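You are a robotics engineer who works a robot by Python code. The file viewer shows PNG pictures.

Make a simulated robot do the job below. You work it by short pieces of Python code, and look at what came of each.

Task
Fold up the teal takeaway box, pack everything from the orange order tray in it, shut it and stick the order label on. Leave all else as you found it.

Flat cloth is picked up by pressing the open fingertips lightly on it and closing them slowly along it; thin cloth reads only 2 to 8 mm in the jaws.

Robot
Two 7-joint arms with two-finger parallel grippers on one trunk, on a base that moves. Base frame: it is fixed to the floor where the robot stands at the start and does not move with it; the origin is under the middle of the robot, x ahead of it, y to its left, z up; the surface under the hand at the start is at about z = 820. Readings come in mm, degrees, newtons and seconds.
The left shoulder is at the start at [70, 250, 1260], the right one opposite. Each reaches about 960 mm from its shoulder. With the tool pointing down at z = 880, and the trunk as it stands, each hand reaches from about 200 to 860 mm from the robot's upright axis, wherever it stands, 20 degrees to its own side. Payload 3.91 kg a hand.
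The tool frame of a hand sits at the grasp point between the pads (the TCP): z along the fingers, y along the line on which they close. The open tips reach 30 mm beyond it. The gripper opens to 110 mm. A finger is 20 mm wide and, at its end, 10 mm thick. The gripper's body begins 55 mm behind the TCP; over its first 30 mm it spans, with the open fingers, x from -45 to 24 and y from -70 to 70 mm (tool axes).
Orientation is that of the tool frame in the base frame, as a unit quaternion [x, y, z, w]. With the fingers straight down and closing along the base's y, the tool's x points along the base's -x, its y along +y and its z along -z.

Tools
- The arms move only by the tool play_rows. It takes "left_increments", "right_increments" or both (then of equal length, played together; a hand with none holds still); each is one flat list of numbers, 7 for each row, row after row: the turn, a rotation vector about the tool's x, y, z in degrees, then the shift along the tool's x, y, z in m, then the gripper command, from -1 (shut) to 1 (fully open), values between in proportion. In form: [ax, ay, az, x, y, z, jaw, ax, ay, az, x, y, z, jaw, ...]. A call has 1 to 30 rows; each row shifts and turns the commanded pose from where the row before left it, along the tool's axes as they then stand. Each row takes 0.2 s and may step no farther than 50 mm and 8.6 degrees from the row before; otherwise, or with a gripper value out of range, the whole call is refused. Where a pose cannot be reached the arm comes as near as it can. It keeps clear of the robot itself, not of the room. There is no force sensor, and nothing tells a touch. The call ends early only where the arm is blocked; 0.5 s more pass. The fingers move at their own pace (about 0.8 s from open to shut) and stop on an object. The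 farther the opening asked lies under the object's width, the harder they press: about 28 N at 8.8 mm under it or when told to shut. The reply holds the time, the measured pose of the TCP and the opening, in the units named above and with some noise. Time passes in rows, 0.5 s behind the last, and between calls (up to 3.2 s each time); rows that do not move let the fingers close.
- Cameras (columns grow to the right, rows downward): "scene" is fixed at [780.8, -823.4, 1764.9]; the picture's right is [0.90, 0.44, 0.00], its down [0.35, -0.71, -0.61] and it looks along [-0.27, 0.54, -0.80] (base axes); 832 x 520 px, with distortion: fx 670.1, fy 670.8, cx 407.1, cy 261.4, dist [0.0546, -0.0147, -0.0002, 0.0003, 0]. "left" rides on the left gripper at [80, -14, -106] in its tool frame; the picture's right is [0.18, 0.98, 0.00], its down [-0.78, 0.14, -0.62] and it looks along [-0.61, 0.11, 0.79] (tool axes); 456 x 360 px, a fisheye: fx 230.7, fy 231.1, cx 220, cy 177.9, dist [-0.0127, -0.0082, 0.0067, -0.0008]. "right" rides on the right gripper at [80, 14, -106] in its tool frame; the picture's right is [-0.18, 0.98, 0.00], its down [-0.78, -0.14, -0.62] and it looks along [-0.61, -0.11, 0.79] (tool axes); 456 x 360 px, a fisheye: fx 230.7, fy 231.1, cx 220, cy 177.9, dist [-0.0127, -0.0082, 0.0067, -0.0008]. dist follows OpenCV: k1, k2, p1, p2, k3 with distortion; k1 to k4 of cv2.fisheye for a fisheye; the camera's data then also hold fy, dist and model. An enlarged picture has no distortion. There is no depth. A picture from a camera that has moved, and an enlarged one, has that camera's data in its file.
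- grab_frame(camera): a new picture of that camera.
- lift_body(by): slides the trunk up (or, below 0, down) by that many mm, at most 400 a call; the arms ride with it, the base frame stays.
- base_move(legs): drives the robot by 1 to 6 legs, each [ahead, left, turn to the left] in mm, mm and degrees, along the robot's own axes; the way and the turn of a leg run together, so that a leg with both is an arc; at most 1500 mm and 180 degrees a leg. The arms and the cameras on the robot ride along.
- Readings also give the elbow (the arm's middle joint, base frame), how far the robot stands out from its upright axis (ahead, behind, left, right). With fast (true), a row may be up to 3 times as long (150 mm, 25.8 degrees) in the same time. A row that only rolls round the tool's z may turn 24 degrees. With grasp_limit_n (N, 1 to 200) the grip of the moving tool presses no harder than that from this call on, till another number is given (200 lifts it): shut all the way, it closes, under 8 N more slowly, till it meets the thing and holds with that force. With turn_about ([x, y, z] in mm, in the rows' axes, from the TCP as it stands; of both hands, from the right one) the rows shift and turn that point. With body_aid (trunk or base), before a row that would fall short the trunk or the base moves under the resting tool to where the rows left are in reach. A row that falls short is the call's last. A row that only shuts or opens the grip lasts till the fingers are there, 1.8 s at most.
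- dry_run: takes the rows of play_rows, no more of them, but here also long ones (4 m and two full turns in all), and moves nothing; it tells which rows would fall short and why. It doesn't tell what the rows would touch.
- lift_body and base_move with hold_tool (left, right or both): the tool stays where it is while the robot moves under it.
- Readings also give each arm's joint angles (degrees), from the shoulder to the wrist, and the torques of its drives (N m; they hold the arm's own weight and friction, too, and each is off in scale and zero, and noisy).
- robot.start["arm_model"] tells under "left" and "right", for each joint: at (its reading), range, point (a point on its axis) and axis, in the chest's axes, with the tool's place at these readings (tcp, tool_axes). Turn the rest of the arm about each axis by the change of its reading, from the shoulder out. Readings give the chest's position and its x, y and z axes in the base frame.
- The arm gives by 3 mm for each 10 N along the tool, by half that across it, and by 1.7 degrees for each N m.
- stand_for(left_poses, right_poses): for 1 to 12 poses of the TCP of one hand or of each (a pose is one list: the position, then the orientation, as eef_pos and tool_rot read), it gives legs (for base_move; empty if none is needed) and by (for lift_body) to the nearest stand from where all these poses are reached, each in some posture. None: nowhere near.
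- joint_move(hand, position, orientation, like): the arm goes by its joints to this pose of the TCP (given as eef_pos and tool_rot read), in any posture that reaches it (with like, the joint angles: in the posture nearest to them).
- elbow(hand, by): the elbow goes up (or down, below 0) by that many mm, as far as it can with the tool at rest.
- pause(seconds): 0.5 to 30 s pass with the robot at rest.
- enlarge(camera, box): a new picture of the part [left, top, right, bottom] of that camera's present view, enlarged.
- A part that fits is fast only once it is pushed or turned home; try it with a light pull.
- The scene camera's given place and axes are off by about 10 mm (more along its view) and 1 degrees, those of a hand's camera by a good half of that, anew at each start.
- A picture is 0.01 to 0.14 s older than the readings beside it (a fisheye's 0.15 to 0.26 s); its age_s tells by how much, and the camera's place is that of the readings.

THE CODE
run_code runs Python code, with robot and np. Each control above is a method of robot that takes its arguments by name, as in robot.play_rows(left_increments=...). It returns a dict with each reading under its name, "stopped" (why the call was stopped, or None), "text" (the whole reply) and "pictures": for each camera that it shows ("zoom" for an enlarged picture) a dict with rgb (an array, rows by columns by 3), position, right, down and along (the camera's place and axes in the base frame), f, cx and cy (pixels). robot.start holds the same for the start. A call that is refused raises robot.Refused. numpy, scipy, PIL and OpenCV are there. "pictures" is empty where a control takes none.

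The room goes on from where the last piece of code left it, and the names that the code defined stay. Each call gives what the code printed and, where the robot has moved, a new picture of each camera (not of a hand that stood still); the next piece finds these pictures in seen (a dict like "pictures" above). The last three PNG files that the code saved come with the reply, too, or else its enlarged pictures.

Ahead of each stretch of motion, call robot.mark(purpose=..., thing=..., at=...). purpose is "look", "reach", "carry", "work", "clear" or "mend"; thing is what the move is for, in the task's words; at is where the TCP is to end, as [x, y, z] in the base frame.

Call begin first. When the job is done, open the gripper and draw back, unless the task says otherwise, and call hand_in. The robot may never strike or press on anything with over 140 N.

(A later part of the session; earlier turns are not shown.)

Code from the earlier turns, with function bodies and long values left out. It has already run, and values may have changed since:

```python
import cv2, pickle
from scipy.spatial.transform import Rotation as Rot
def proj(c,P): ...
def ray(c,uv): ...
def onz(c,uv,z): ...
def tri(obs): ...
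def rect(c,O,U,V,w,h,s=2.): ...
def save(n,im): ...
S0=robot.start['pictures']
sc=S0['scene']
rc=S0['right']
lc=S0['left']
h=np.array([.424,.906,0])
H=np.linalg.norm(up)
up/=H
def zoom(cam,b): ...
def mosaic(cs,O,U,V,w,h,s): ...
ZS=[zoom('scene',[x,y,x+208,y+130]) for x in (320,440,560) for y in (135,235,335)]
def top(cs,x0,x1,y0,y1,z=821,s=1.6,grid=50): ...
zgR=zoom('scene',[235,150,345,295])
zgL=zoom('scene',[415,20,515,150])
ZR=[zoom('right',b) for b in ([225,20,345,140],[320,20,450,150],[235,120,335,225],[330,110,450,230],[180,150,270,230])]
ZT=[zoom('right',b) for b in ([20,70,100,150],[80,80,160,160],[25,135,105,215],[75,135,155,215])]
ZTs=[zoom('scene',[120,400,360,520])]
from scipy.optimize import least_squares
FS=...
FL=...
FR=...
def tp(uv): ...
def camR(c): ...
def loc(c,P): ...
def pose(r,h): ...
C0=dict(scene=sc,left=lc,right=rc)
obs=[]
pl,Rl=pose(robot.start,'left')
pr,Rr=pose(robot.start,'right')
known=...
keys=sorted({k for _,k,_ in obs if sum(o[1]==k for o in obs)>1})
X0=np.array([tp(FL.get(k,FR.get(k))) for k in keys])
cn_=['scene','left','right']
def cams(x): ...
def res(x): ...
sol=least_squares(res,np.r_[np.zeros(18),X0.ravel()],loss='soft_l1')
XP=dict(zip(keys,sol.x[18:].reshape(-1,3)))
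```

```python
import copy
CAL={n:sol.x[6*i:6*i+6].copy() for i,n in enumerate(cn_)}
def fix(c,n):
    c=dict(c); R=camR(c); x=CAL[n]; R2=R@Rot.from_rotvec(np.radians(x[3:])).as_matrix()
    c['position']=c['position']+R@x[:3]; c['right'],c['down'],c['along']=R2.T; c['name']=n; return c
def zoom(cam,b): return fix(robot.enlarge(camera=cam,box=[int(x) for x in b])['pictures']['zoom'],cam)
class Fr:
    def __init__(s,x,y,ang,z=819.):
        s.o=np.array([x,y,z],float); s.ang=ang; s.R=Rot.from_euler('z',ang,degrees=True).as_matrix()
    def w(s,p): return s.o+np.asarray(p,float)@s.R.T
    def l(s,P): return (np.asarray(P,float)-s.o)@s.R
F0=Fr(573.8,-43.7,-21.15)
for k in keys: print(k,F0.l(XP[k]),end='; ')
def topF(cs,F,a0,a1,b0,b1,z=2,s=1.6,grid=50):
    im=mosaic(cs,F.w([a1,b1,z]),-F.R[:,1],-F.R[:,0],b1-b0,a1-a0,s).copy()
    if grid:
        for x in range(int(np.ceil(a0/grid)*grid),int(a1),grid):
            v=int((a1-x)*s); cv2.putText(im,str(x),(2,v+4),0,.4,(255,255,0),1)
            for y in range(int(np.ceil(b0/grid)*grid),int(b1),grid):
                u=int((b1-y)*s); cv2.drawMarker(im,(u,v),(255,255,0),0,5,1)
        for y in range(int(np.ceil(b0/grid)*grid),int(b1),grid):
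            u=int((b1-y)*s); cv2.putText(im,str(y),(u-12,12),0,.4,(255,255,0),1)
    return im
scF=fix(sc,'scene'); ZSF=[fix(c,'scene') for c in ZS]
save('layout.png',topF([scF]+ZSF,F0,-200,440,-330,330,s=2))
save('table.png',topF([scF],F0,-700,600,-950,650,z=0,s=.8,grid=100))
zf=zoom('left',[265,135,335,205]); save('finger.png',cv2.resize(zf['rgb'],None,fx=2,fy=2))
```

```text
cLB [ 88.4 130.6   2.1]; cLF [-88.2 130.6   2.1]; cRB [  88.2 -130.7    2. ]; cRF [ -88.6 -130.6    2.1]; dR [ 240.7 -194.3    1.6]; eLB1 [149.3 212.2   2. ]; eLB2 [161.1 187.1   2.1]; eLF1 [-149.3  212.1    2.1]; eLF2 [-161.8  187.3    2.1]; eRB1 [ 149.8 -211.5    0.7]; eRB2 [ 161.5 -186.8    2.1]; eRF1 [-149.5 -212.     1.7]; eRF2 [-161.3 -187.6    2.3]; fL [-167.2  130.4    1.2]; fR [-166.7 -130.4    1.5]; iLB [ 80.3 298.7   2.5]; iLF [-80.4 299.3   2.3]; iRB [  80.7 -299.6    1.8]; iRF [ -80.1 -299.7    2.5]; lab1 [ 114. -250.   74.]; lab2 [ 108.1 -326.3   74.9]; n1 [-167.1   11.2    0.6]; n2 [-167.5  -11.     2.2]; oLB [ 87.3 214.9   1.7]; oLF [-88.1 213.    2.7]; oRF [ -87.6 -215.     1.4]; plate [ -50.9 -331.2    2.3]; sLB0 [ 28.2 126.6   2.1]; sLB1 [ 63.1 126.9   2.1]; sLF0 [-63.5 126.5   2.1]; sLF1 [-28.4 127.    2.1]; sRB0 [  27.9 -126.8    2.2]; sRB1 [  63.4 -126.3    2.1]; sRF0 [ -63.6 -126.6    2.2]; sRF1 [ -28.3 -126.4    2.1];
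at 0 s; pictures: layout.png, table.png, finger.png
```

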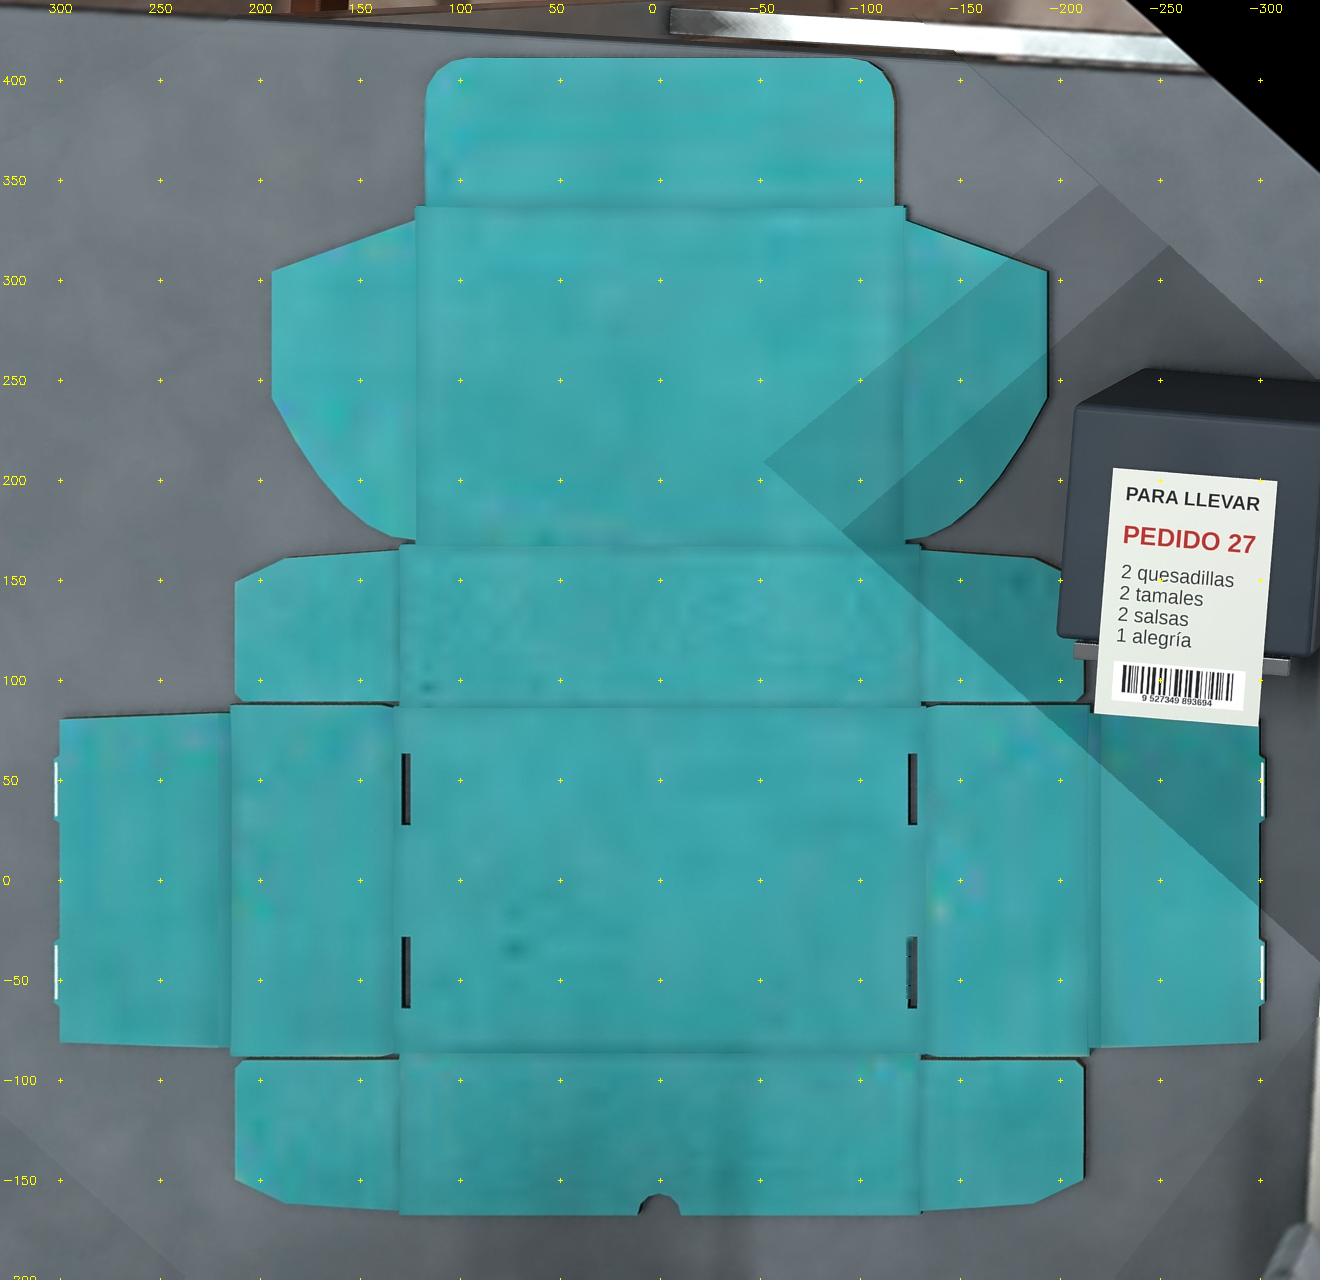

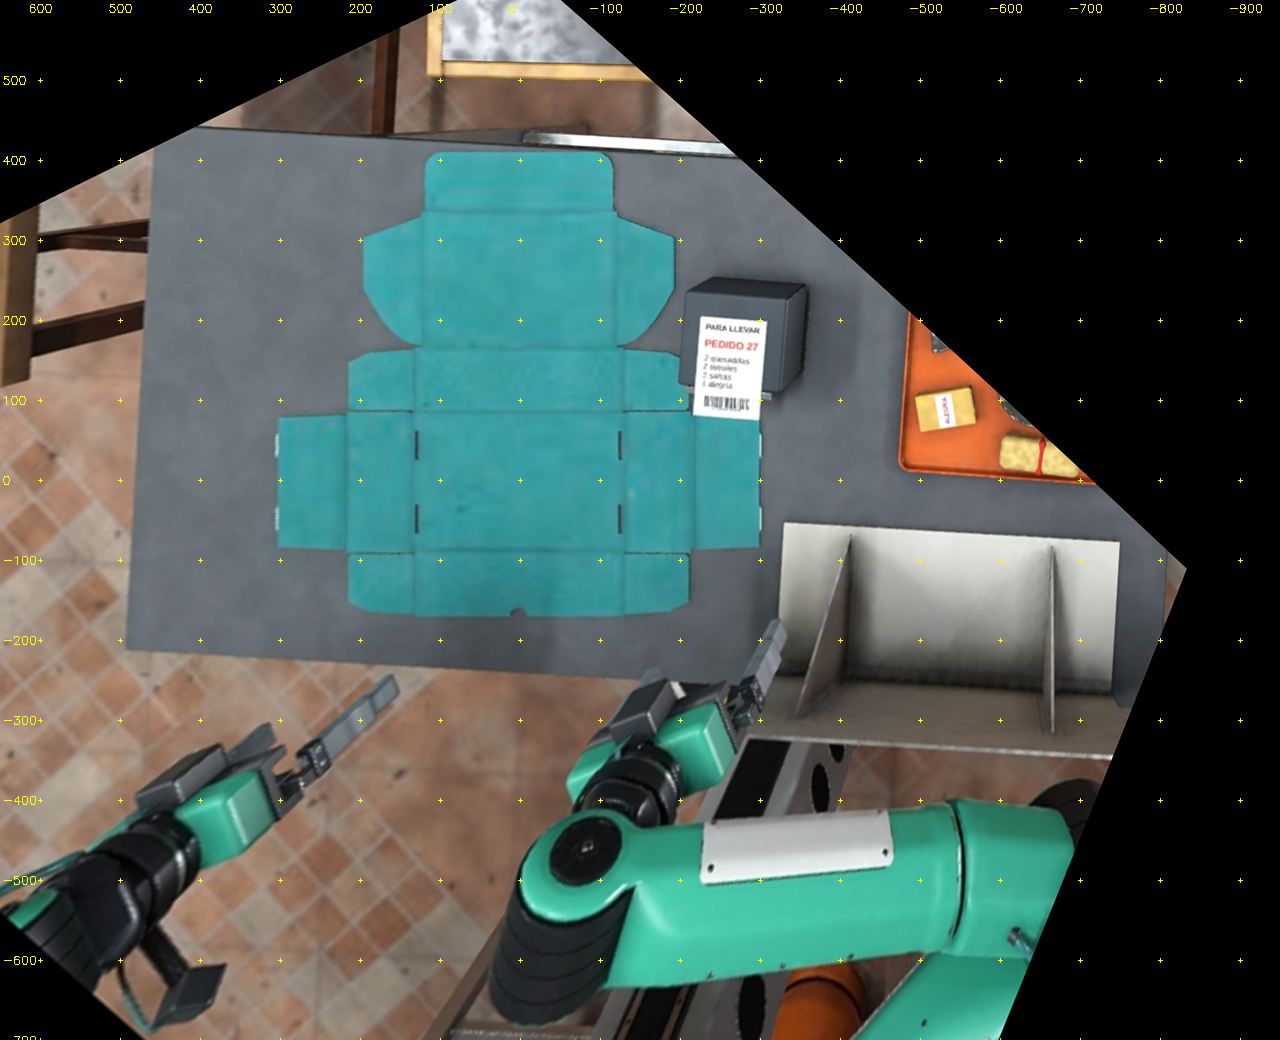

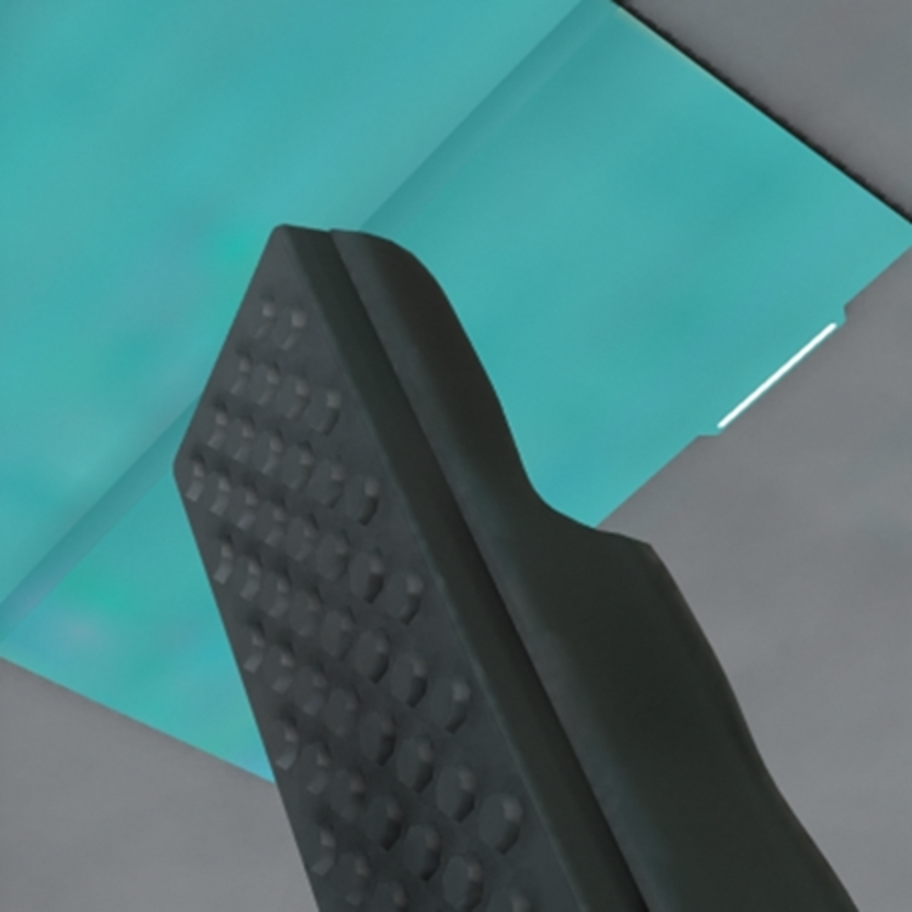

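```python
z1=zoom('scene',[40,0,340,280]); z2=zoom('left',[260,0,456,180]); z3=zoom('right',[250,0,456,100])
```

```text
at 0 s; pictures: 044_zoom.png, 045_zoom.png, 046_zoom.png
```

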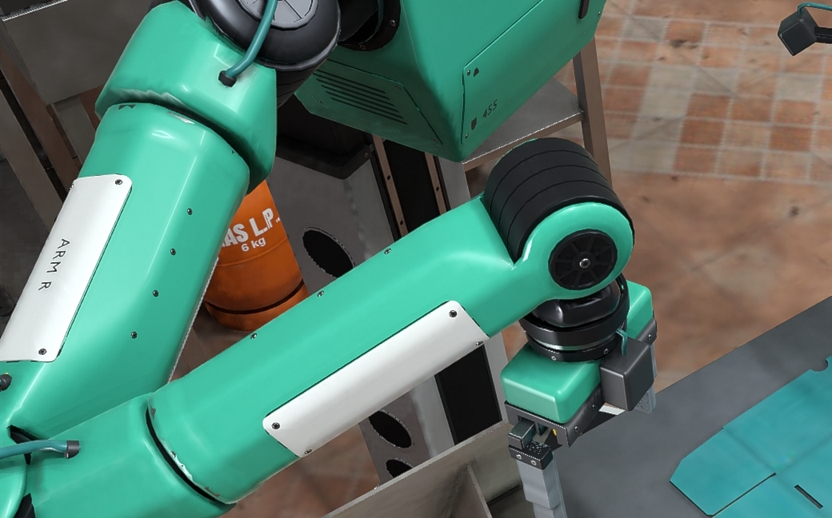

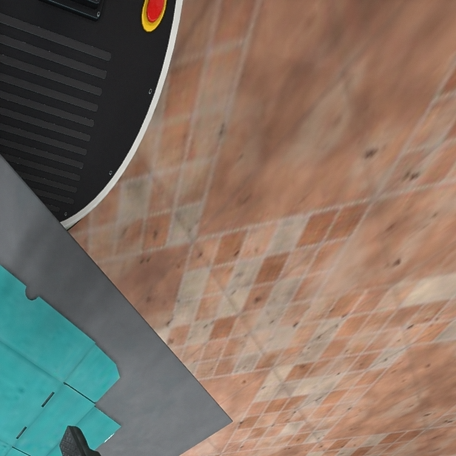

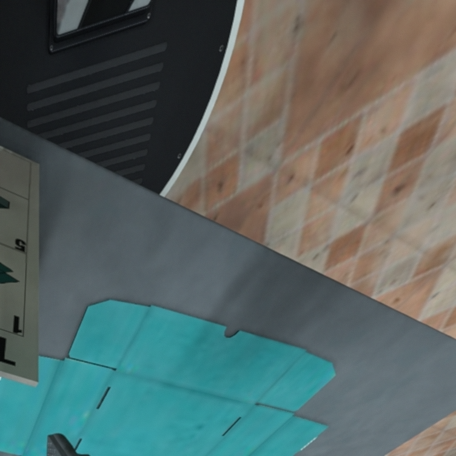

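```python
for i in range(3):
    r=robot.grab_frame(camera='left'); print(r.keys()); print(r['text'][:300]); print(r['pictures']['left']['position'])
AM=robot.start['arm_model']
def fk(h,q,chest):
    m=AM[h]; R=np.eye(3); t=np.zeros(3); pts=[]; axs=[]
    for i in range(7):
        p=np.array(m['point'][i]); ax=np.array(m['axis'][i]); ax=ax/np.linalg.norm(ax)
        pts.append(R@p+t); axs.append(R@ax)
        Ri=Rot.from_rotvec(ax*np.radians(q[i]-m['at'][i])).as_matrix()
        t=t+R@(p-Ri@p); R=R@Ri
    Rt=Rot.from_matrix(R@np.array(m['tool_axes']).T).as_matrix(); pt=R@np.array(m['tcp'])+t
    cp,cR=chest
    return cR@pt+cp,cR@Rt,np.array(pts)@cR.T+cp,np.array(axs)@cR.T
def chest_of(r): return np.array(r['chest position']),np.array(r['chest axes']).T
def ik(h,p,R,q0,chest,it=40,w=0.02):
    q=np.array(q0,float); rg=np.array(AM[h]['range']); mid=rg.mean(1); half=(rg[:,1]-rg[:,0])/2
    for k in range(it):
        pt,Rt,pts,axs=fk(h,q,chest)
        e=np.r_[(p-pt)/300,Rot.from_matrix(R@Rt.T).as_rotvec()]
        J=np.vstack([np.cross(axs,pt-pts).T/300,axs.T])
        Ji=J.T@np.linalg.inv(J@J.T+1e-4*np.eye(6))
        u=(q-mid)/half; g=-w*u**5*(k<6)
        dq=Ji@e+(np.eye(7)-Ji@J)@g*5
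        s=np.abs(dq).max(); dq*=min(1,.3/max(s,1e-9))
        q=np.clip(q+np.degrees(dq),rg[:,0]+1,rg[:,1]-1)
        if k>6 and np.linalg.norm(e)<1e-4: break
    pt,Rt,pts,axs=fk(h,q,chest)
    return q,np.linalg.norm(p-pt),np.degrees(Rot.from_matrix(R@Rt.T).magnitude()),pts
for hh in ('left','right'):
    print(fk(hh,robot.start[hh+'_joint angles'],chest_of(robot.start))[:3])
print(robot.dry_run(left_increments=[0,0,0,0,0,.2,1])['text'])
```

```text
dict_keys(['stopped', 'text', 'taken', 'pictures'])
taken
[ 420.2  -32.7 1212.5]
dict_keys(['stopped', 'text', 'taken', 'pictures'])
taken
[ 420.2  -32.7 1212.5]
dict_keys(['stopped', 'text', 'taken', 'pictures'])
taken
[ 420.2  -32.7 1212.5]
(array([ 497.6,  -14.2, 1108.9]), array([[-1., -0.,  0.],
       [-0.,  1.,  0.],
       [-0.,  0., -1.]]), array([[  70.1,  175.4, 1261.6],
       [  70.1,  251. , 1261.6],
       [ 183.5,  281.9, 1237. ],
       [ 454. ,  335.6, 1184.8],
       [ 481.3,  223.9, 1219.5],
       [ 497.2,  -14.3, 1298.9],
       [ 497.3,  -14.3, 1243.9]]))
(array([ 412.1, -357.8, 1102.3]), array([[-1., -0.,  0.],
       [-0.,  1., -0.],
       [-0., -0., -1.]]), array([[  70.1, -173.4, 1261.6],
       [  70.1, -249. , 1261.6],
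       [  98.6, -361.5, 1231. ],
       [ 184.2, -620.4, 1164.2],
       [ 267.9, -544.4, 1204.7],
       [ 411.8, -357.4, 1292.3],
       [ 411.9, -357.6, 1237.3]]))
every row is in reach
at 0 s; pictures: scene
```

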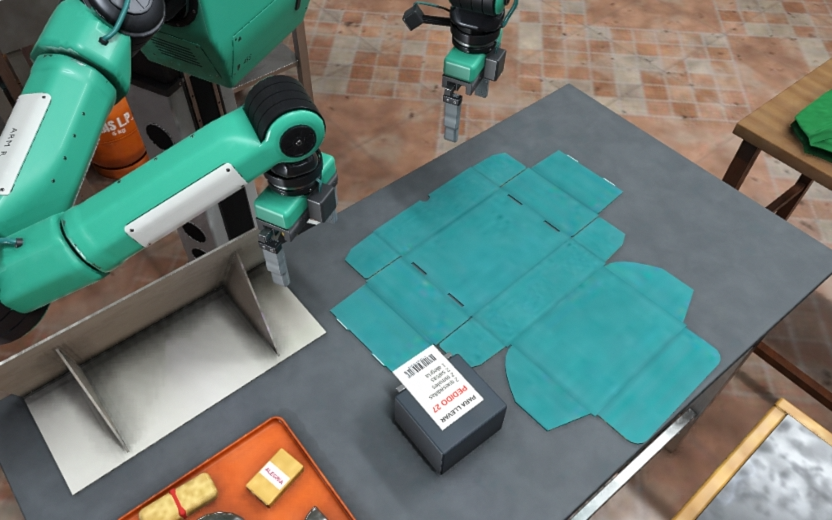

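```python
D=np.array([[-1,0,0],[0,1,0],[0,0,-1.]])
def rot(ax,deg): return Rot.from_euler(ax,deg,degrees=True).as_matrix()
def ori(yaw=0,fwd=0,side=0):
    # fwd>0: fingers point ahead (+a); side>0: fingers point left (+b); yaw about the tool axis first
    return rot('y',-fwd)@rot('x',side)@rot('z',yaw)@D
qL0=robot.start['left_joint angles']; qR0=robot.start['right_joint angles']
tests=[('left','front',[-172,70,10],ori(0,35)),('left','frontover',[-50,70,70],ori(0,35)),('left','dust',[270,142,30],ori()),('left','dust45',[270,165,45],ori(0,0,-45)),
('left','lidup',[86,170,185],ori(0,90,0)@rot('x',0)),('left','lidup2',[86,170,185],rot('y',-90)@ori(0,0,-45)),('left','lidup3',[86,170,185],rot('y',-90)@ori(0,0,-80)),('left','side',[0,250,30],ori()),('left','sideup',[0,130,150],ori()),('left','holdL',[0,60,30],ori()),
('right','hold',[45,-65,30],ori()),('right','lid',[250,-60,30],ori()),('right','side',[0,-250,30],ori()),('right','sideup',[0,-130,150],ori())]
for dz in (0,100,170):
    ch=(np.array([-465+4.5,0,1261.3+dz-819]),np.eye(3)); print('trunk',dz)
    for hh,n,p,R in tests:
        q,ep,er,pts=ik(hh,np.array(p,float),R,qL0 if hh=='left' else qR0,ch)
        print(f'  {hh} {n:9s}',np.round(q),round(ep),round(er),'elbow',np.round(pts[3]))
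```

```text
trunk 0
  left front     [  50.   24. -117.  132.    3. -104.  115.] 0 0 elbow [-115.  400.  197.]
  left frontover [  59.   30. -102.  129.   18.  -95.  103.] 0 0 elbow [-90. 433. 257.]
  left dust      [ 66.  16. -79.  52.  69. -80.  36.] 0 0 elbow [-35. 340. 292.]
  left dust45    [ 55.  24. -56.  49. 100. -72.   8.] 0 0 elbow [-82. 399. 241.]
  left lidup     [  63.   45. -107.  124.  -38.  -88.  106.] 0 0 elbow [-133.  520.  302.]
  left lidup2    [ 14.  52. -40. 117. -35.  -1.  83.] 0 0 elbow [-317.  559.  198.]
  left lidup3    [ 22.  47. -35. 100. 138. -49. -88.] 0 0 elbow [-273.  534.  186.]
  left side      [ 54.  53. -82. 114.  62. -80.  62.] 0 0 elbow [-188.  561.  294.]
  left sideup    [ 66.  39. -80. 119.  72. -95.  78.] 0 0 elbow [-96. 487. 317.]
  left holdL     [ 58.  28. -87. 107.  60. -87.  79.] 0 0 elbow [-85. 419. 252.]
  right hold      [  46.   24.  -68.  100. -129.   97. -114.] 0 0 elbow [-122. -394.  189.]
  right lid       [  60.    7.  -64.   53. -126.   87. -141.] 0 0 elbow [ -46. -281.  250.]
  right side      [  34.   49.  -56.  114. -126.   92. -126.] 0 0 elbow [-232. -539.  220.]
  right sideup    [  52.   35.  -63.  119. -116.  106. -107.] 0 0 elbow [-124. -466.  245.]
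trunk 100
  left front     [  41.   25. -118.  118.   -5.  -92.  115.] 0 0 elbow [-157.  406.  260.]
  left frontover [  50.   29. -105.  117.    8.  -86.  103.] 0 0 elbow [-122.  429.  309.]
  left dust      [ 61.   8. -80.  35.  68. -70.  28.] 0 0 elbow [-44. 287. 353.]
  left dust45    [ 54.  14. -57.  26. 103. -69. -10.] 0 0 elbow [-70. 334. 324.]
  left lidup     [  54.   41. -109.  111.  -47.  -86.  115.] 0 0 elbow [-143.  498.  352.]
  left lidup2    [  0.  36. -26. 105. -52.  15.  83.] 0 0 elbow [-374.  479.  213.]
  left lidup3    [  76.   47. -128.   88.   40.   55.   24.] 0 0 elbow [-120.  532.  462.]
  left side      [ 47.  49. -86. 103.  55. -70.  60.] 0 0 elbow [-188.  539.  355.]
  left sideup    [ 58.  38. -85. 113.  61. -87.  75.] 0 0 elbow [-115.  481.  371.]
  left holdL     [ 51.  25. -90.  96.  52. -78.  75.] 0 0 elbow [-107.  403.  309.]
  right hold      [  39.   21.  -69.   89. -136.   87. -120.] 0 0 elbow [-151. -378.  253.]
  right lid       [  55.    1.  -64.   36. -130.   76. -148.] 0 0 elbow [ -60. -235.  325.]
  right side      [  27.   45.  -58.  103. -133.   82. -131.] 0 0 elbow [-249. -517.  284.]
  right sideup    [  42.   35.  -65.  113. -127.   98. -113.] 0 0 elbow [-161. -461.  297.]
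trunk 170
  left front     [  36.   24. -117.  106.  -10.  -84.  115.] 0 0 elbow [-183.  399.  306.]
  left frontover [  44.   27. -106.  107.    2.  -79.  104.] 0 0 elbow [-143.  419.  350.]
  left dust      [ 57.   2. -82.  20.  71. -63.  21.] 18 1 elbow [-56. 243. 400.]
  left dust45    [ 55.   4. -55.   3. 105. -70. -26.] 28 1 elbow [-58. 265. 396.]
  left lidup     [  48.   37. -109.  101.  -51.  -84.  121.] 0 0 elbow [-152.  477.  387.]
  left lidup2    [ -4.  24. -18.  94. -55.  28.  76.] 0 0 elbow [-398.  411.  245.]
  left lidup3    [  65.   43. -122.   77.   36.   58.   25.] 0 0 elbow [-122.  510.  474.]
  left side      [ 44.  44. -88.  94.  52. -64.  58.] 0 0 elbow [-187.  517.  396.]
  left sideup    [ 53.  36. -87. 106.  56. -81.  72.] 0 0 elbow [-127.  471.  411.]
  left holdL     [ 46.  22. -92.  86.  49. -71.  72.] 0 0 elbow [-121.  384.  352.]
  right hold      [  35.   18.  -69.   80. -140.   80. -124.] 0 0 elbow [-168. -357.  302.]
  right lid       [  54.   -7.  -64.   20. -130.   65. -155.] 19 2 elbow [ -69. -185.  389.]
  right side      [  24.   40.  -60.   93. -137.   75. -134.] 0 0 elbow [-255. -495.  330.]
  right sideup    [  36.   33.  -66.  106. -134.   92. -117.] 0 0 elbow [-184. -452.  340.]
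at 0 s; pictures: none, as the robot has not moved
```

```python
LAST=robot.start
def drive_leg(target_xy,heading):
    x,y,th=LAST['robot x, y, heading']; d=np.array(target_xy)-[x,y]; t=np.radians(th)
    d=np.array([[np.cos(t),np.sin(t)],[-np.sin(t),np.cos(t)]])@d; w=np.radians(heading-th)
    V=np.eye(2) if abs(w)<1e-4 else np.array([[np.sin(w),-(1-np.cos(w))],[1-np.cos(w),np.sin(w)]])/w
    v=np.linalg.solve(V,d); return [float(v[0]),float(v[1]),float(heading-th)]
st=F0.w([-560,110,0])[:2]
leg=drive_leg(st,-21.15); print(st,leg)
robot.mark(purpose='reach',thing='teal takeaway box',at=[float(v) for v in F0.w([-143,-251,379])])
LAST=robot.lift_body(by=100); print(LAST['text'])
LAST=robot.base_move(legs=[leg]); print(LAST['text'])
```

```text
[ 91.2 260.9] [43.50494585962292, 273.5883043653082, -20.95]
time_s: 1.8
left_eef_pos: [502.0, -17.1, 1204.4]
left_tool_rot: [-0.001, 1.0, 0.002, -0.001]
left_opening: 110.2
left_joint angles: [77.4, 14.8, -70.7, 104.3, 81.7, -108.4, 86.2]
left_joint torques: [23.37, -0.61, 7.75, 0.81, 0.16, -0.68, -0.28]
left_elbow: [453.6, 334.1, 1282.9]
right_eef_pos: [415.7, -360.2, 1198.4]
right_tool_rot: [0.0, 1.0, 0.001, -0.002]
right_opening: 110.0
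right_joint angles: [42.4, 69.4, -30.1, 130.4, -92.7, 110.4, -127.8]
right_joint torques: [11.79, 11.67, 7.92, 0.71, 0.3, -0.07, -0.1]
right_elbow: [184.2, -620.7, 1260.7]
trunk travel left (down, up): [-795.0, 145.0]
robot x, y, heading: [-1.7, 1.6, -0.2]
stands out: [547.0, 290.0, 402.0, 707.0]
chest position: [4.9, -1.8, 1360.3]
chest axes: [[1.0, 0.0, -0.0036], [0.0, 1.0, 0.0015], [0.0036, -0.0015, 1.0]]
time_s: 4.2
left_eef_pos: [554.5, 60.0, 1206.1]
left_tool_rot: [0.184, 0.983, 0.001, -0.001]
left_opening: 110.2
left_joint angles: [77.5, 14.9, -70.6, 104.4, 81.8, -108.4, 86.2]
left_joint torques: [22.94, -0.82, 7.9, 1.43, 0.03, -0.59, -0.27]
left_elbow: [635.6, 402.6, 1279.8]
right_eef_pos: [349.8, -229.6, 1199.1]
right_tool_rot: [0.185, 0.983, 0.0, -0.001]
right_opening: 110.0
right_joint angles: [42.4, 69.4, -30.1, 130.5, -92.7, 110.4, -127.7]
right_joint torques: [11.0, 12.71, 8.09, 1.01, 0.3, -0.2, -0.16]
right_elbow: [39.1, -391.2, 1258.7]
trunk travel left (down, up): [-797.0, 143.0]
robot x, y, heading: [91.5, 260.7, -21.1]
stands out: [547.0, 290.0, 404.0, 706.0]
chest position: [96.1, 255.8, 1362.2]
chest axes: [[0.9316, -0.3634, -0.0037], [0.3634, 0.9316, 0.0005], [0.0033, -0.0018, 1.0]]
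at 4 s; pictures: scene, right, left
```

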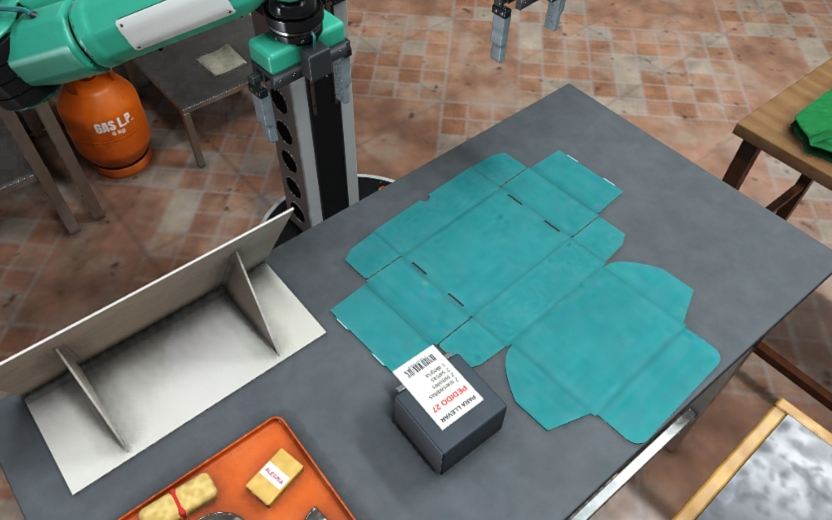

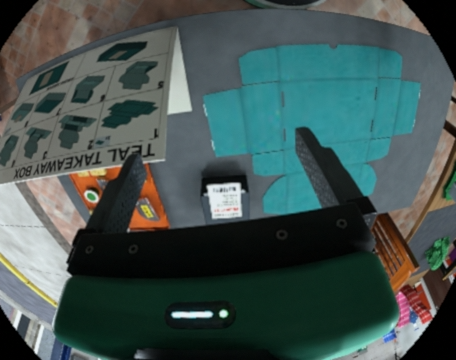

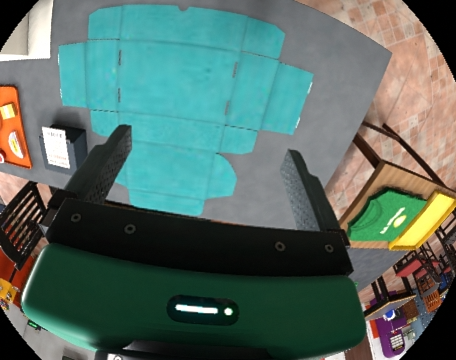

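```python
zz=[zoom('right',b) for b in ([0,20,190,190],[90,25,185,120],[80,90,170,170],[10,60,100,140],[0,110,90,190])]
Bs=np.array([232.8,-255.9,820])
out=mosaic(zz,Bs+up*(H+20)+h*30,-h,-up,500,H+50,2.4)
save('sign.png',np.clip(out*1.7,0,255).astype(np.uint8))
S1={k:fix(v,k) for k,v in seen.items()}
ZL1=[zoom('left',b) for b in ([50,0,190,140],[180,0,320,140],[100,100,260,220])]
ZR1=[zoom('right',b) for b in ([195,35,325,165],[300,35,430,165],[195,140,320,225])]
def outline():
    L=[]
    half=[(-167.5,11),(-167.5,130),(-165,130),(-161.5,187),(-149.5,212),(-93,212),(-89.5,209),(-89.5,130),(-87.5,133),(-87.5,214.5),(-84,214.5),(-80.5,300),(80.5,300),(84,214.5),(87.5,214.5),(87.5,133),(89.5,130),(89.5,209),(93,212),(149.5,212),(161.5,187),(165,130),(167.5,130),(170,122.5),(178,147),(210,174),(241,194),(304,194),(330,122.5),(337,122.5),(337,117),(391,117),(405,111),(411,97),(411,0)]
    for s in (1,-1):
        L.append([(a,b*s) for a,b in half])
        for t in (1,-1): L.append([(28*t,124.7*s),(63*t,124.7*s),(63*t,129.2*s),(28*t,129.2*s),(28*t,124.7*s)])
    return L
def draw_outline(im,a1,b1,s):
    for l in outline():
        cv2.polylines(im,[np.array([[(b1-b)*s*16,(a1-a)*s*16] for a,b in l],np.int32)],False,(255,0,0),1,cv2.LINE_AA,4)
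    return im
save('l.png',draw_outline(topF([S1['left']]+ZL1,F0,-260,420,-330,330,s=1.7),420,330,1.7))
save('r.png',draw_outline(topF([S1['right']]+ZR1,F0,-260,420,-330,330,s=1.7),420,330,1.7))
```

```text
at 4 s; pictures: sign.png, l.png, r.png
```

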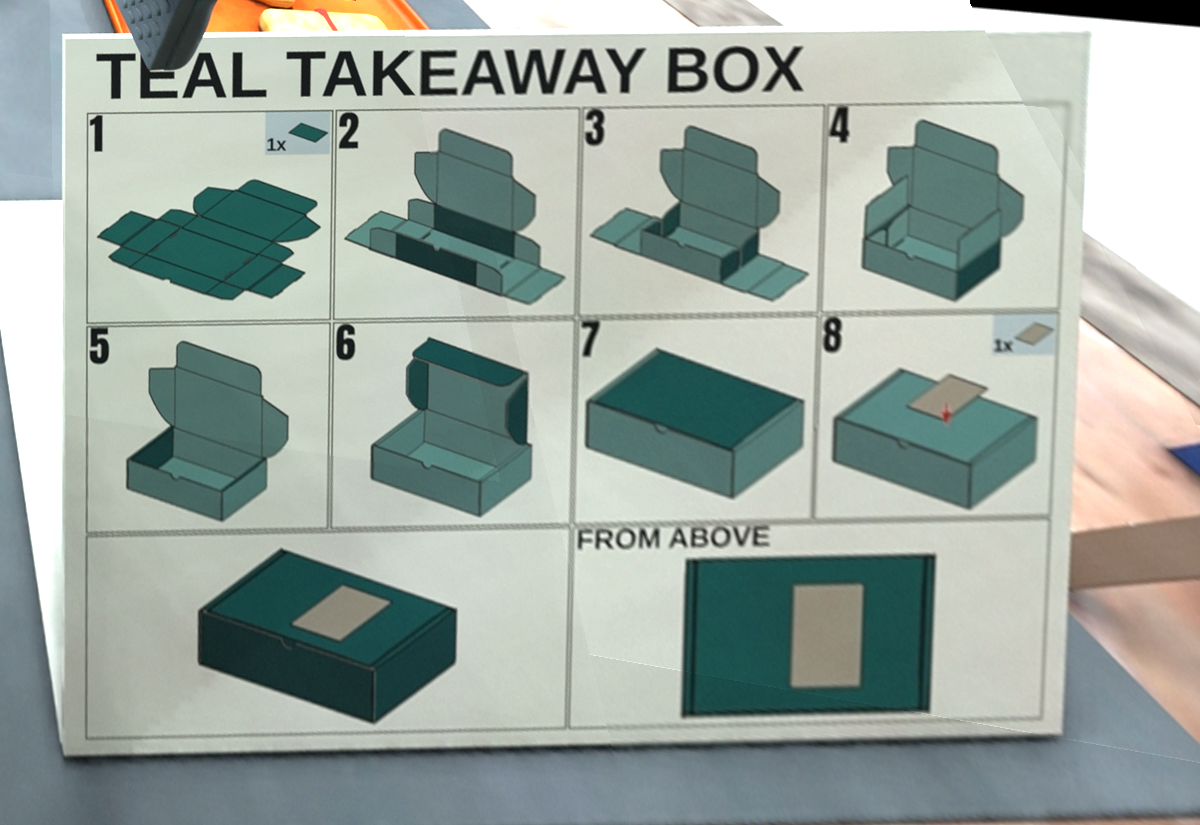

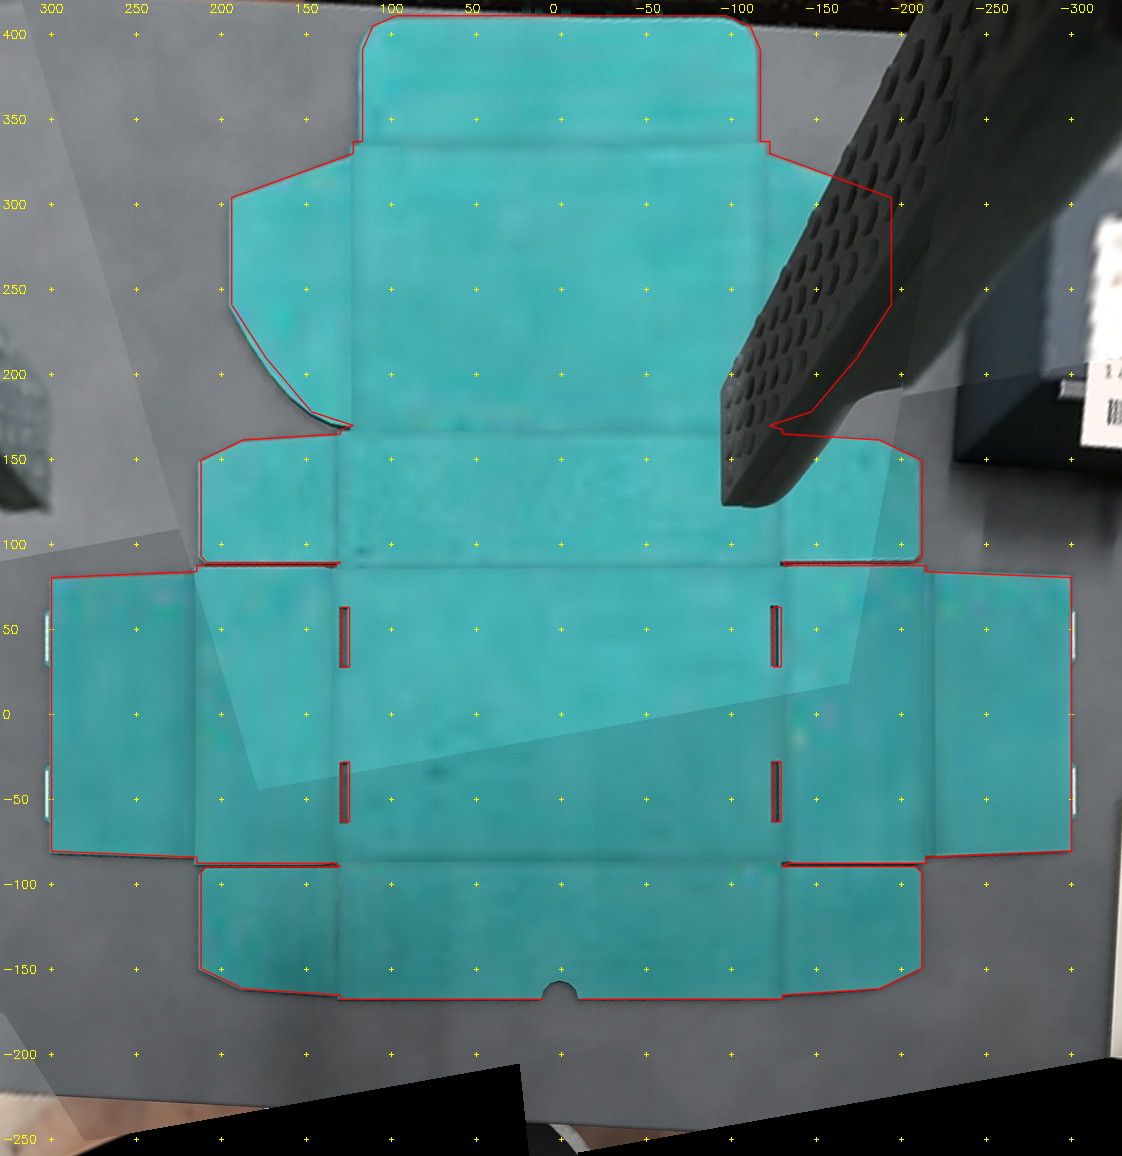

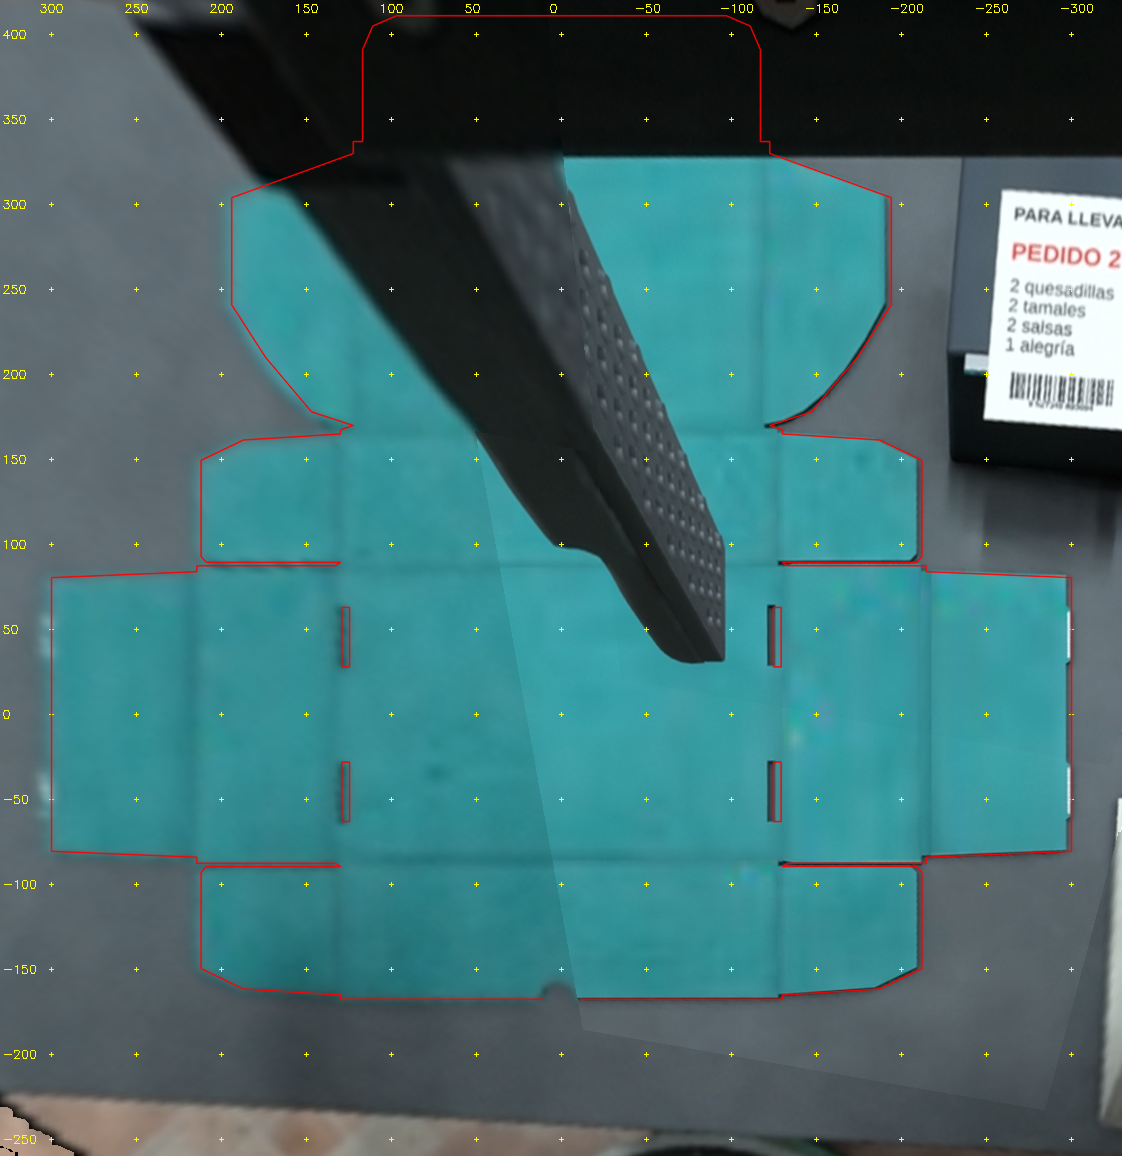

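```python
from scipy.spatial.transform import Slerp
HANDS=('left','right')
CMD={hh:list(pose(LAST,hh))+[1.0] for hh in HANDS}
LOG=[]
def jaw(mm): return float(np.clip(mm/55.-1,-1,1))
def P(F,p,R,op,tip=(0,0,0)):
    "pose in frame F so that tool point tip is at p; op = opening in mm"
    Rw=F.R@R; return [F.w(p)-Rw@np.asarray(tip,float),Rw,jaw(op)]
def lerp(A,B,t):
    dR=Rot.from_matrix(A[1].T@B[1]).as_rotvec()
    return [A[0]+(B[0]-A[0])*t,A[1]@Rot.from_rotvec(dR*t).as_matrix(),A[2]+(B[2]-A[2])*t]
def dist(A,B,v,w): return max(np.linalg.norm(B[0]-A[0])/v,np.degrees(Rot.from_matrix(A[1].T@B[1]).magnitude())/w)
def line(A,B,v=30,w=7,n=None):
    n=n or max(1,int(np.ceil(dist(A,B,v,w)-1e-6))); return [lerp(A,B,(i+1)/n) for i in range(n)]
def flow(A,ways,v=40,w=7.5,n=None,r=.45,ease=True):
    "through way points with rounded corners, eased ends"
    K=[A]+list(ways); pts=[A]
    for i in range(1,len(K)-1):
        l0=dist(K[i-1],K[i],v,w); l1=dist(K[i],K[i+1],v,w); c=min(r*l0,r*l1)
        a=lerp(K[i],K[i-1],c/max(l0,1e-9)); b=lerp(K[i],K[i+1],c/max(l1,1e-9))
        for t in np.linspace(0,1,9): pts.append(lerp(lerp(a,K[i],t),lerp(K[i],b,t),t))
    pts.append(K[-1])
    s=np.r_[0,np.cumsum([dist(pts[i],pts[i+1],v,w)+1e-9 for i in range(len(pts)-1)])]
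    m=n or int(np.ceil(s[-1]))+(2 if ease and s[-1]>1.5 else 0); m=max(m,1)
    wt=np.ones(m)
    if ease and m>=4: wt[0]=wt[-1]=.35; wt[1]=wt[-2]=.75
    out=[]
    for u in np.cumsum(wt)/wt.sum()*s[-1]:
        i=min(np.searchsorted(s,u,'right')-1,len(pts)-2); out.append(lerp(pts[i],pts[i+1],min(1,(u-s[i])/(s[i+1]-s[i]))))
    return out
def rows(A,seq):
    o=[]
    for B in seq:
        o+=list(np.degrees(Rot.from_matrix(A[1].T@B[1]).as_rotvec()))+list(A[1].T@(B[0]-A[0])/1000)+[float(np.clip(B[2],-1,1))]; A=B
    return [float(x) for x in o]
def campose(c):
    return c['position'],camR(c)
def report(r,F=None):
    F=F or FB
    for hh in HANDS:
        p,R=pose(r,hh); e=F.R.T@(p-CMD[hh][0]); er=np.degrees(Rot.from_matrix(CMD[hh][1].T@R).as_rotvec())
        print(hh,'at',F.l(p),'err',e,er,'open',r[hh+'_opening'],'q',np.round(r[hh+'_joint angles']),'elbow',np.round(F.l(r[hh+'_elbow'])),'tq',r[hh+'_joint torques'])
def play(left=None,right=None,dry=False,**kw):
    global LAST
    seqs={k:list(v) for k,v in (('left',left),('right',right)) if v}
    n=max(len(v) for v in seqs.values())
    for k in seqs: seqs[k]+= [seqs[k][-1]]*(n-len(seqs[k]))
    if dry:
        st=max(1,int(np.ceil(n/30))); idx=sorted(set(list(range(n-1,-1,-st))))
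        r=robot.dry_run(**{k+'_increments':rows(CMD[k],[v[i] for i in idx]) for k,v in seqs.items()}); print('dry',n,'rows:',r['text']); return r
    nc=int(np.ceil(n/30)); cuts=np.linspace(0,n,nc+1).round().astype(int)
    for i0,i1 in zip(cuts[:-1],cuts[1:]):
        r=robot.play_rows(**{k+'_increments':rows(CMD[k],v[i0:i1]) for k,v in seqs.items()},**kw)
        for k,v in seqs.items(): CMD[k]=list(v[i1-1])
        LAST=r; LOG.append((copy.deepcopy(CMD),{k:v for k,v in r.items() if k!='pictures'},{k:campose(c) for k,c in r['pictures'].items()}))
        if r['stopped']: print('STOPPED',r['stopped'],r['text'][:400]); break
    report(LAST); return LAST
def mark(p,t,pose_): robot.mark(purpose=p,thing=t,at=[float(x) for x in pose_[0]])
FB=F0
goal=P(F0,[45,-65,32],ori(),110,tip=(0,0,30))
seqR=flow(CMD['right'],[P(F0,[20,-90,250],ori(),110,tip=(0,0,30)),goal])
play(right=seqR,dry=True)
mark('reach','teal takeaway box',goal)
r=play(right=seqR); print(r['pictures'].keys())
```

```text
dry 14 rows: every row is in reach
left at [-56.2  88.1 386.5] err [-0.7 -1.7 -0.6] [-0.1  0.   0.1] open 110.2 q [  78.   15.  -71.  105.   82. -108.   86.] elbow [-104.  438.  467.] tq [22.12, -0.21, 7.75, 1.74, 0.03, -0.55, -0.28]
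right at [ 43.2 -65.5  60.5] err [-1.8 -0.5 -1.5] [-0.1  0.   0.2] open 110.0 q [  51.   30.  -73.   82. -123.   81. -130.] elbow [-213. -328.  322.] tq [20.49, 3.6, 8.19, 5.43, 0.17, -0.11, -0.1]
dict_keys([])
at 8 s; pictures: scene, right
```

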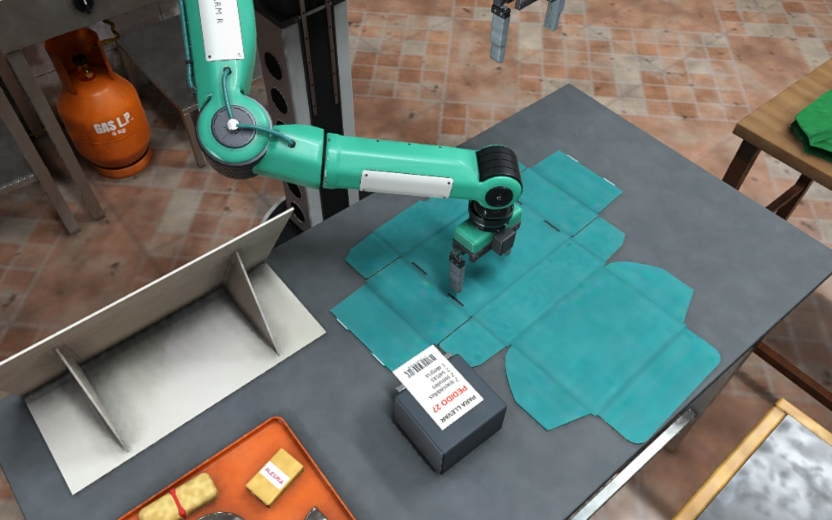

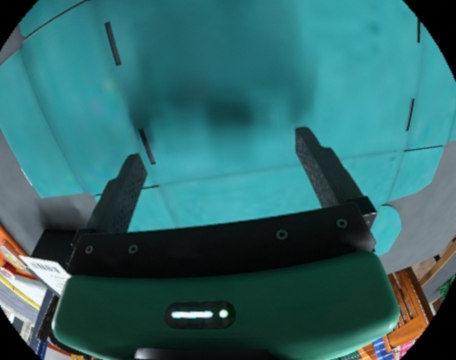

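```python
np.set_printoptions(precision=2,suppress=True)
def camtool(c,p,R): return R.T@(c['position']-p), R.T@camR(c)
for nm,cs,rr in (('start',S0,robot.start),):
    for hh in HANDS: print(nm,hh,camtool(cs[hh],*pose(rr,hh))[0])
print('now',camtool(seen['right'],*pose(LAST,'right'))[0],'vs cmd',camtool(seen['right'],*CMD['right'][:2])[0])
print(camtool(seen['right'],*pose(LAST,'right'))[1]*100, camtool(S0['right'],*pose(robot.start,'right'))[1]*100)
ZR2=[zoom('right',b) for b in ([60,0,200,110],[90,100,200,210],[350,0,456,90],[360,80,456,180])]
save('r.png',draw_outline(topF([fix(seen['right'],'right')]+ZR2,F0,-120,180,-230,230,s=2.8),180,230,2.8))
```

```text
start left [  80.55  -14.32 -108.67]
start right [  81.11   13.1  -106.94]
now [  78.1    14.3  -106.34] vs cmd [  79.77   13.81 -104.9 ]
[[-17.73 -77.63 -60.5 ]
 [ 98.42 -13.9  -11.  ]
 [  0.13 -61.5   78.86]] [[-17.81 -77.49 -60.65]
 [ 98.4  -14.02 -10.98]
 [  0.   -61.64  78.75]]
at 8 s; pictures: r.png
```

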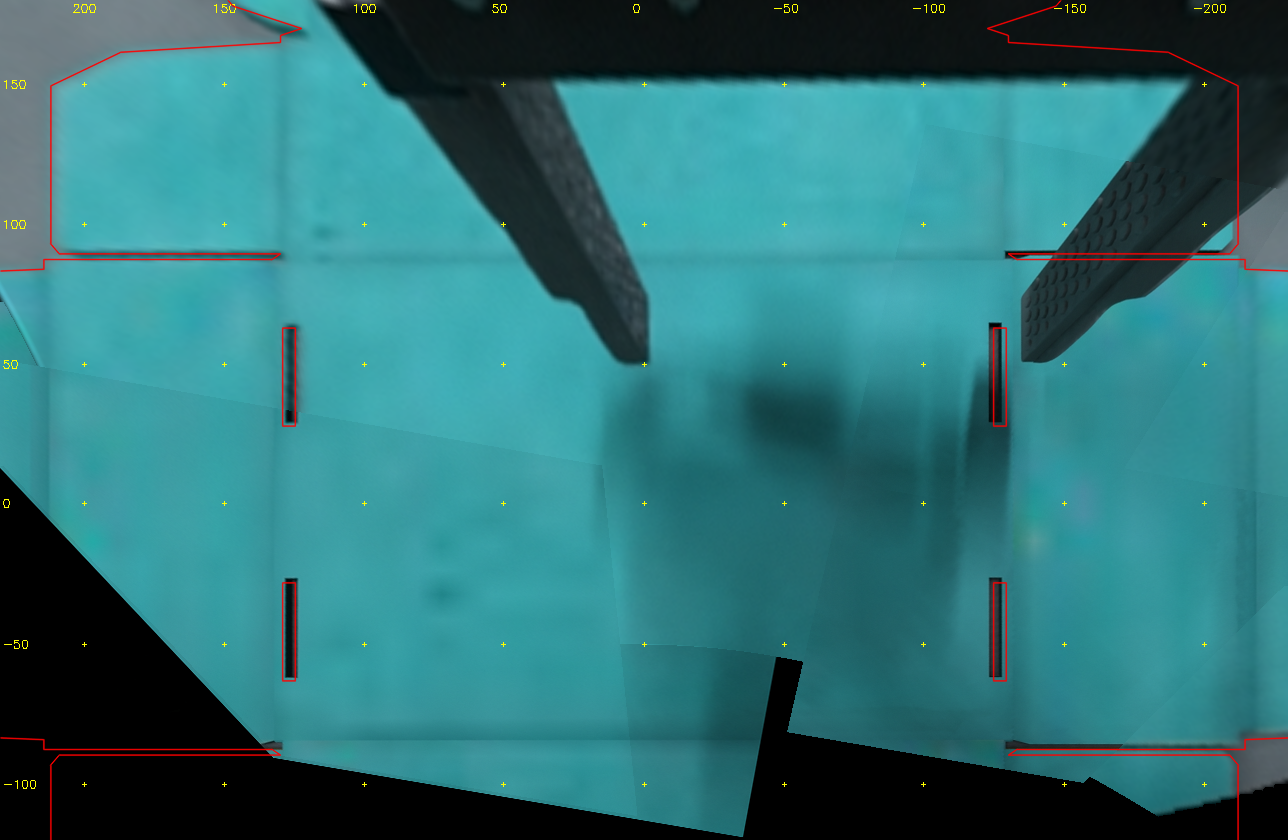

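```python
def mountR(sg):
    hz=np.hypot(80,14); u=np.array([-80,-14*sg,0])/hz; el=np.arcsin(0.788)
    al=u*np.cos(el)+np.array([0,0,np.sin(el)]); rt=np.array([-0.178*sg,0.984,0]); rt/=np.linalg.norm(rt)
    al=np.array([-0.984*0.6157,-0.178*0.6157*sg,0.788]); al/=np.linalg.norm(al)
    return np.stack([rt,np.cross(al,rt),al],1)
MOUNT={'left':(np.array([80,-14,-106.]),mountR(-1)),'right':(np.array([80,14,-106.]),mountR(1))}
def tcp(hh,c=None):
    c=c or robot.grab_frame(camera=hh)['pictures'][hh]
    R=Rot.from_matrix(camR(c)@MOUNT[hh][1].T).as_matrix(); return c['position']-R@MOUNT[hh][0],R
def report(r,F=None):
    F=F or FB
    for hh in HANDS:
        p,R=tcp(hh); e=F.R.T@(p-CMD[hh][0]); er=np.degrees(Rot.from_matrix(CMD[hh][1].T@R).as_rotvec())
        print(hh,'at',F.l(p),'err',e,er,'| read',F.l(r[hh+'_eef_pos']),'open',r[hh+'_opening'],'\n    q',np.round(r[hh+'_joint angles']),'elbow',np.round(F.l(r[hh+'_elbow'])),'tq',r[hh+'_joint torques'])
report(LAST)
TIP=(0,0,30)
g=P(F0,[45,-52,-3.5],ori(),110,tip=TIP)
mark('work','teal takeaway box',g)
r=play(right=line(CMD['right'],P(F0,[45,-52,7],ori(),110,tip=TIP),n=2)+line(P(F0,[45,-52,7],ori(),110,tip=TIP),g,n=3))
```

```text
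left at [-55.4   87.87 387.91] err [ 0.02 -1.88  0.81] [-0.01  0.02  0.04] | read [-56.16  88.07 386.5 ] open 110.2 
    q [  78.   15.  -71.  105.   82. -108.   86.] elbow [-104.  438.  467.] tq [22.12, -0.21, 7.75, 1.74, 0.03, -0.55, -0.28]
right at [ 45.04 -65.27  60.76] err [ 0.04 -0.27 -1.24] [-0.05  0.09  0.12] | read [ 43.25 -65.51  60.5 ] open 110.0 
    q [  51.   30.  -73.   82. -123.   81. -130.] elbow [-213. -328.  322.] tq [20.49, 3.6, 8.19, 5.43, 0.17, -0.11, -0.1]
left at [-57.19  87.31 387.18] err [-1.78 -2.44  0.08] [-0.04 -0.09 -0.  ] | read [-57.95  89.09 385.7 ] open 110.2 
    q [  78.   15.  -71.  104.   82. -108.   86.] elbow [-104.  438.  467.] tq [22.56, 0.48, 8.07, 1.42, -0.03, -0.57, -0.34]
right at [ 46.31 -52.63  34.1 ] err [ 1.31 -0.63  7.6 ] [-0.05 -0.15  0.22] | read [ 44.6  -49.87  33.3 ] open 109.9 
    q [  50.   27.  -74.   78. -124.   78. -131.] elbow [-206. -311.  312.] tq [14.86, 2.0, 3.58, 3.1, 0.6, -0.24, -0.19]
at 9 s; pictures: scene, right
```

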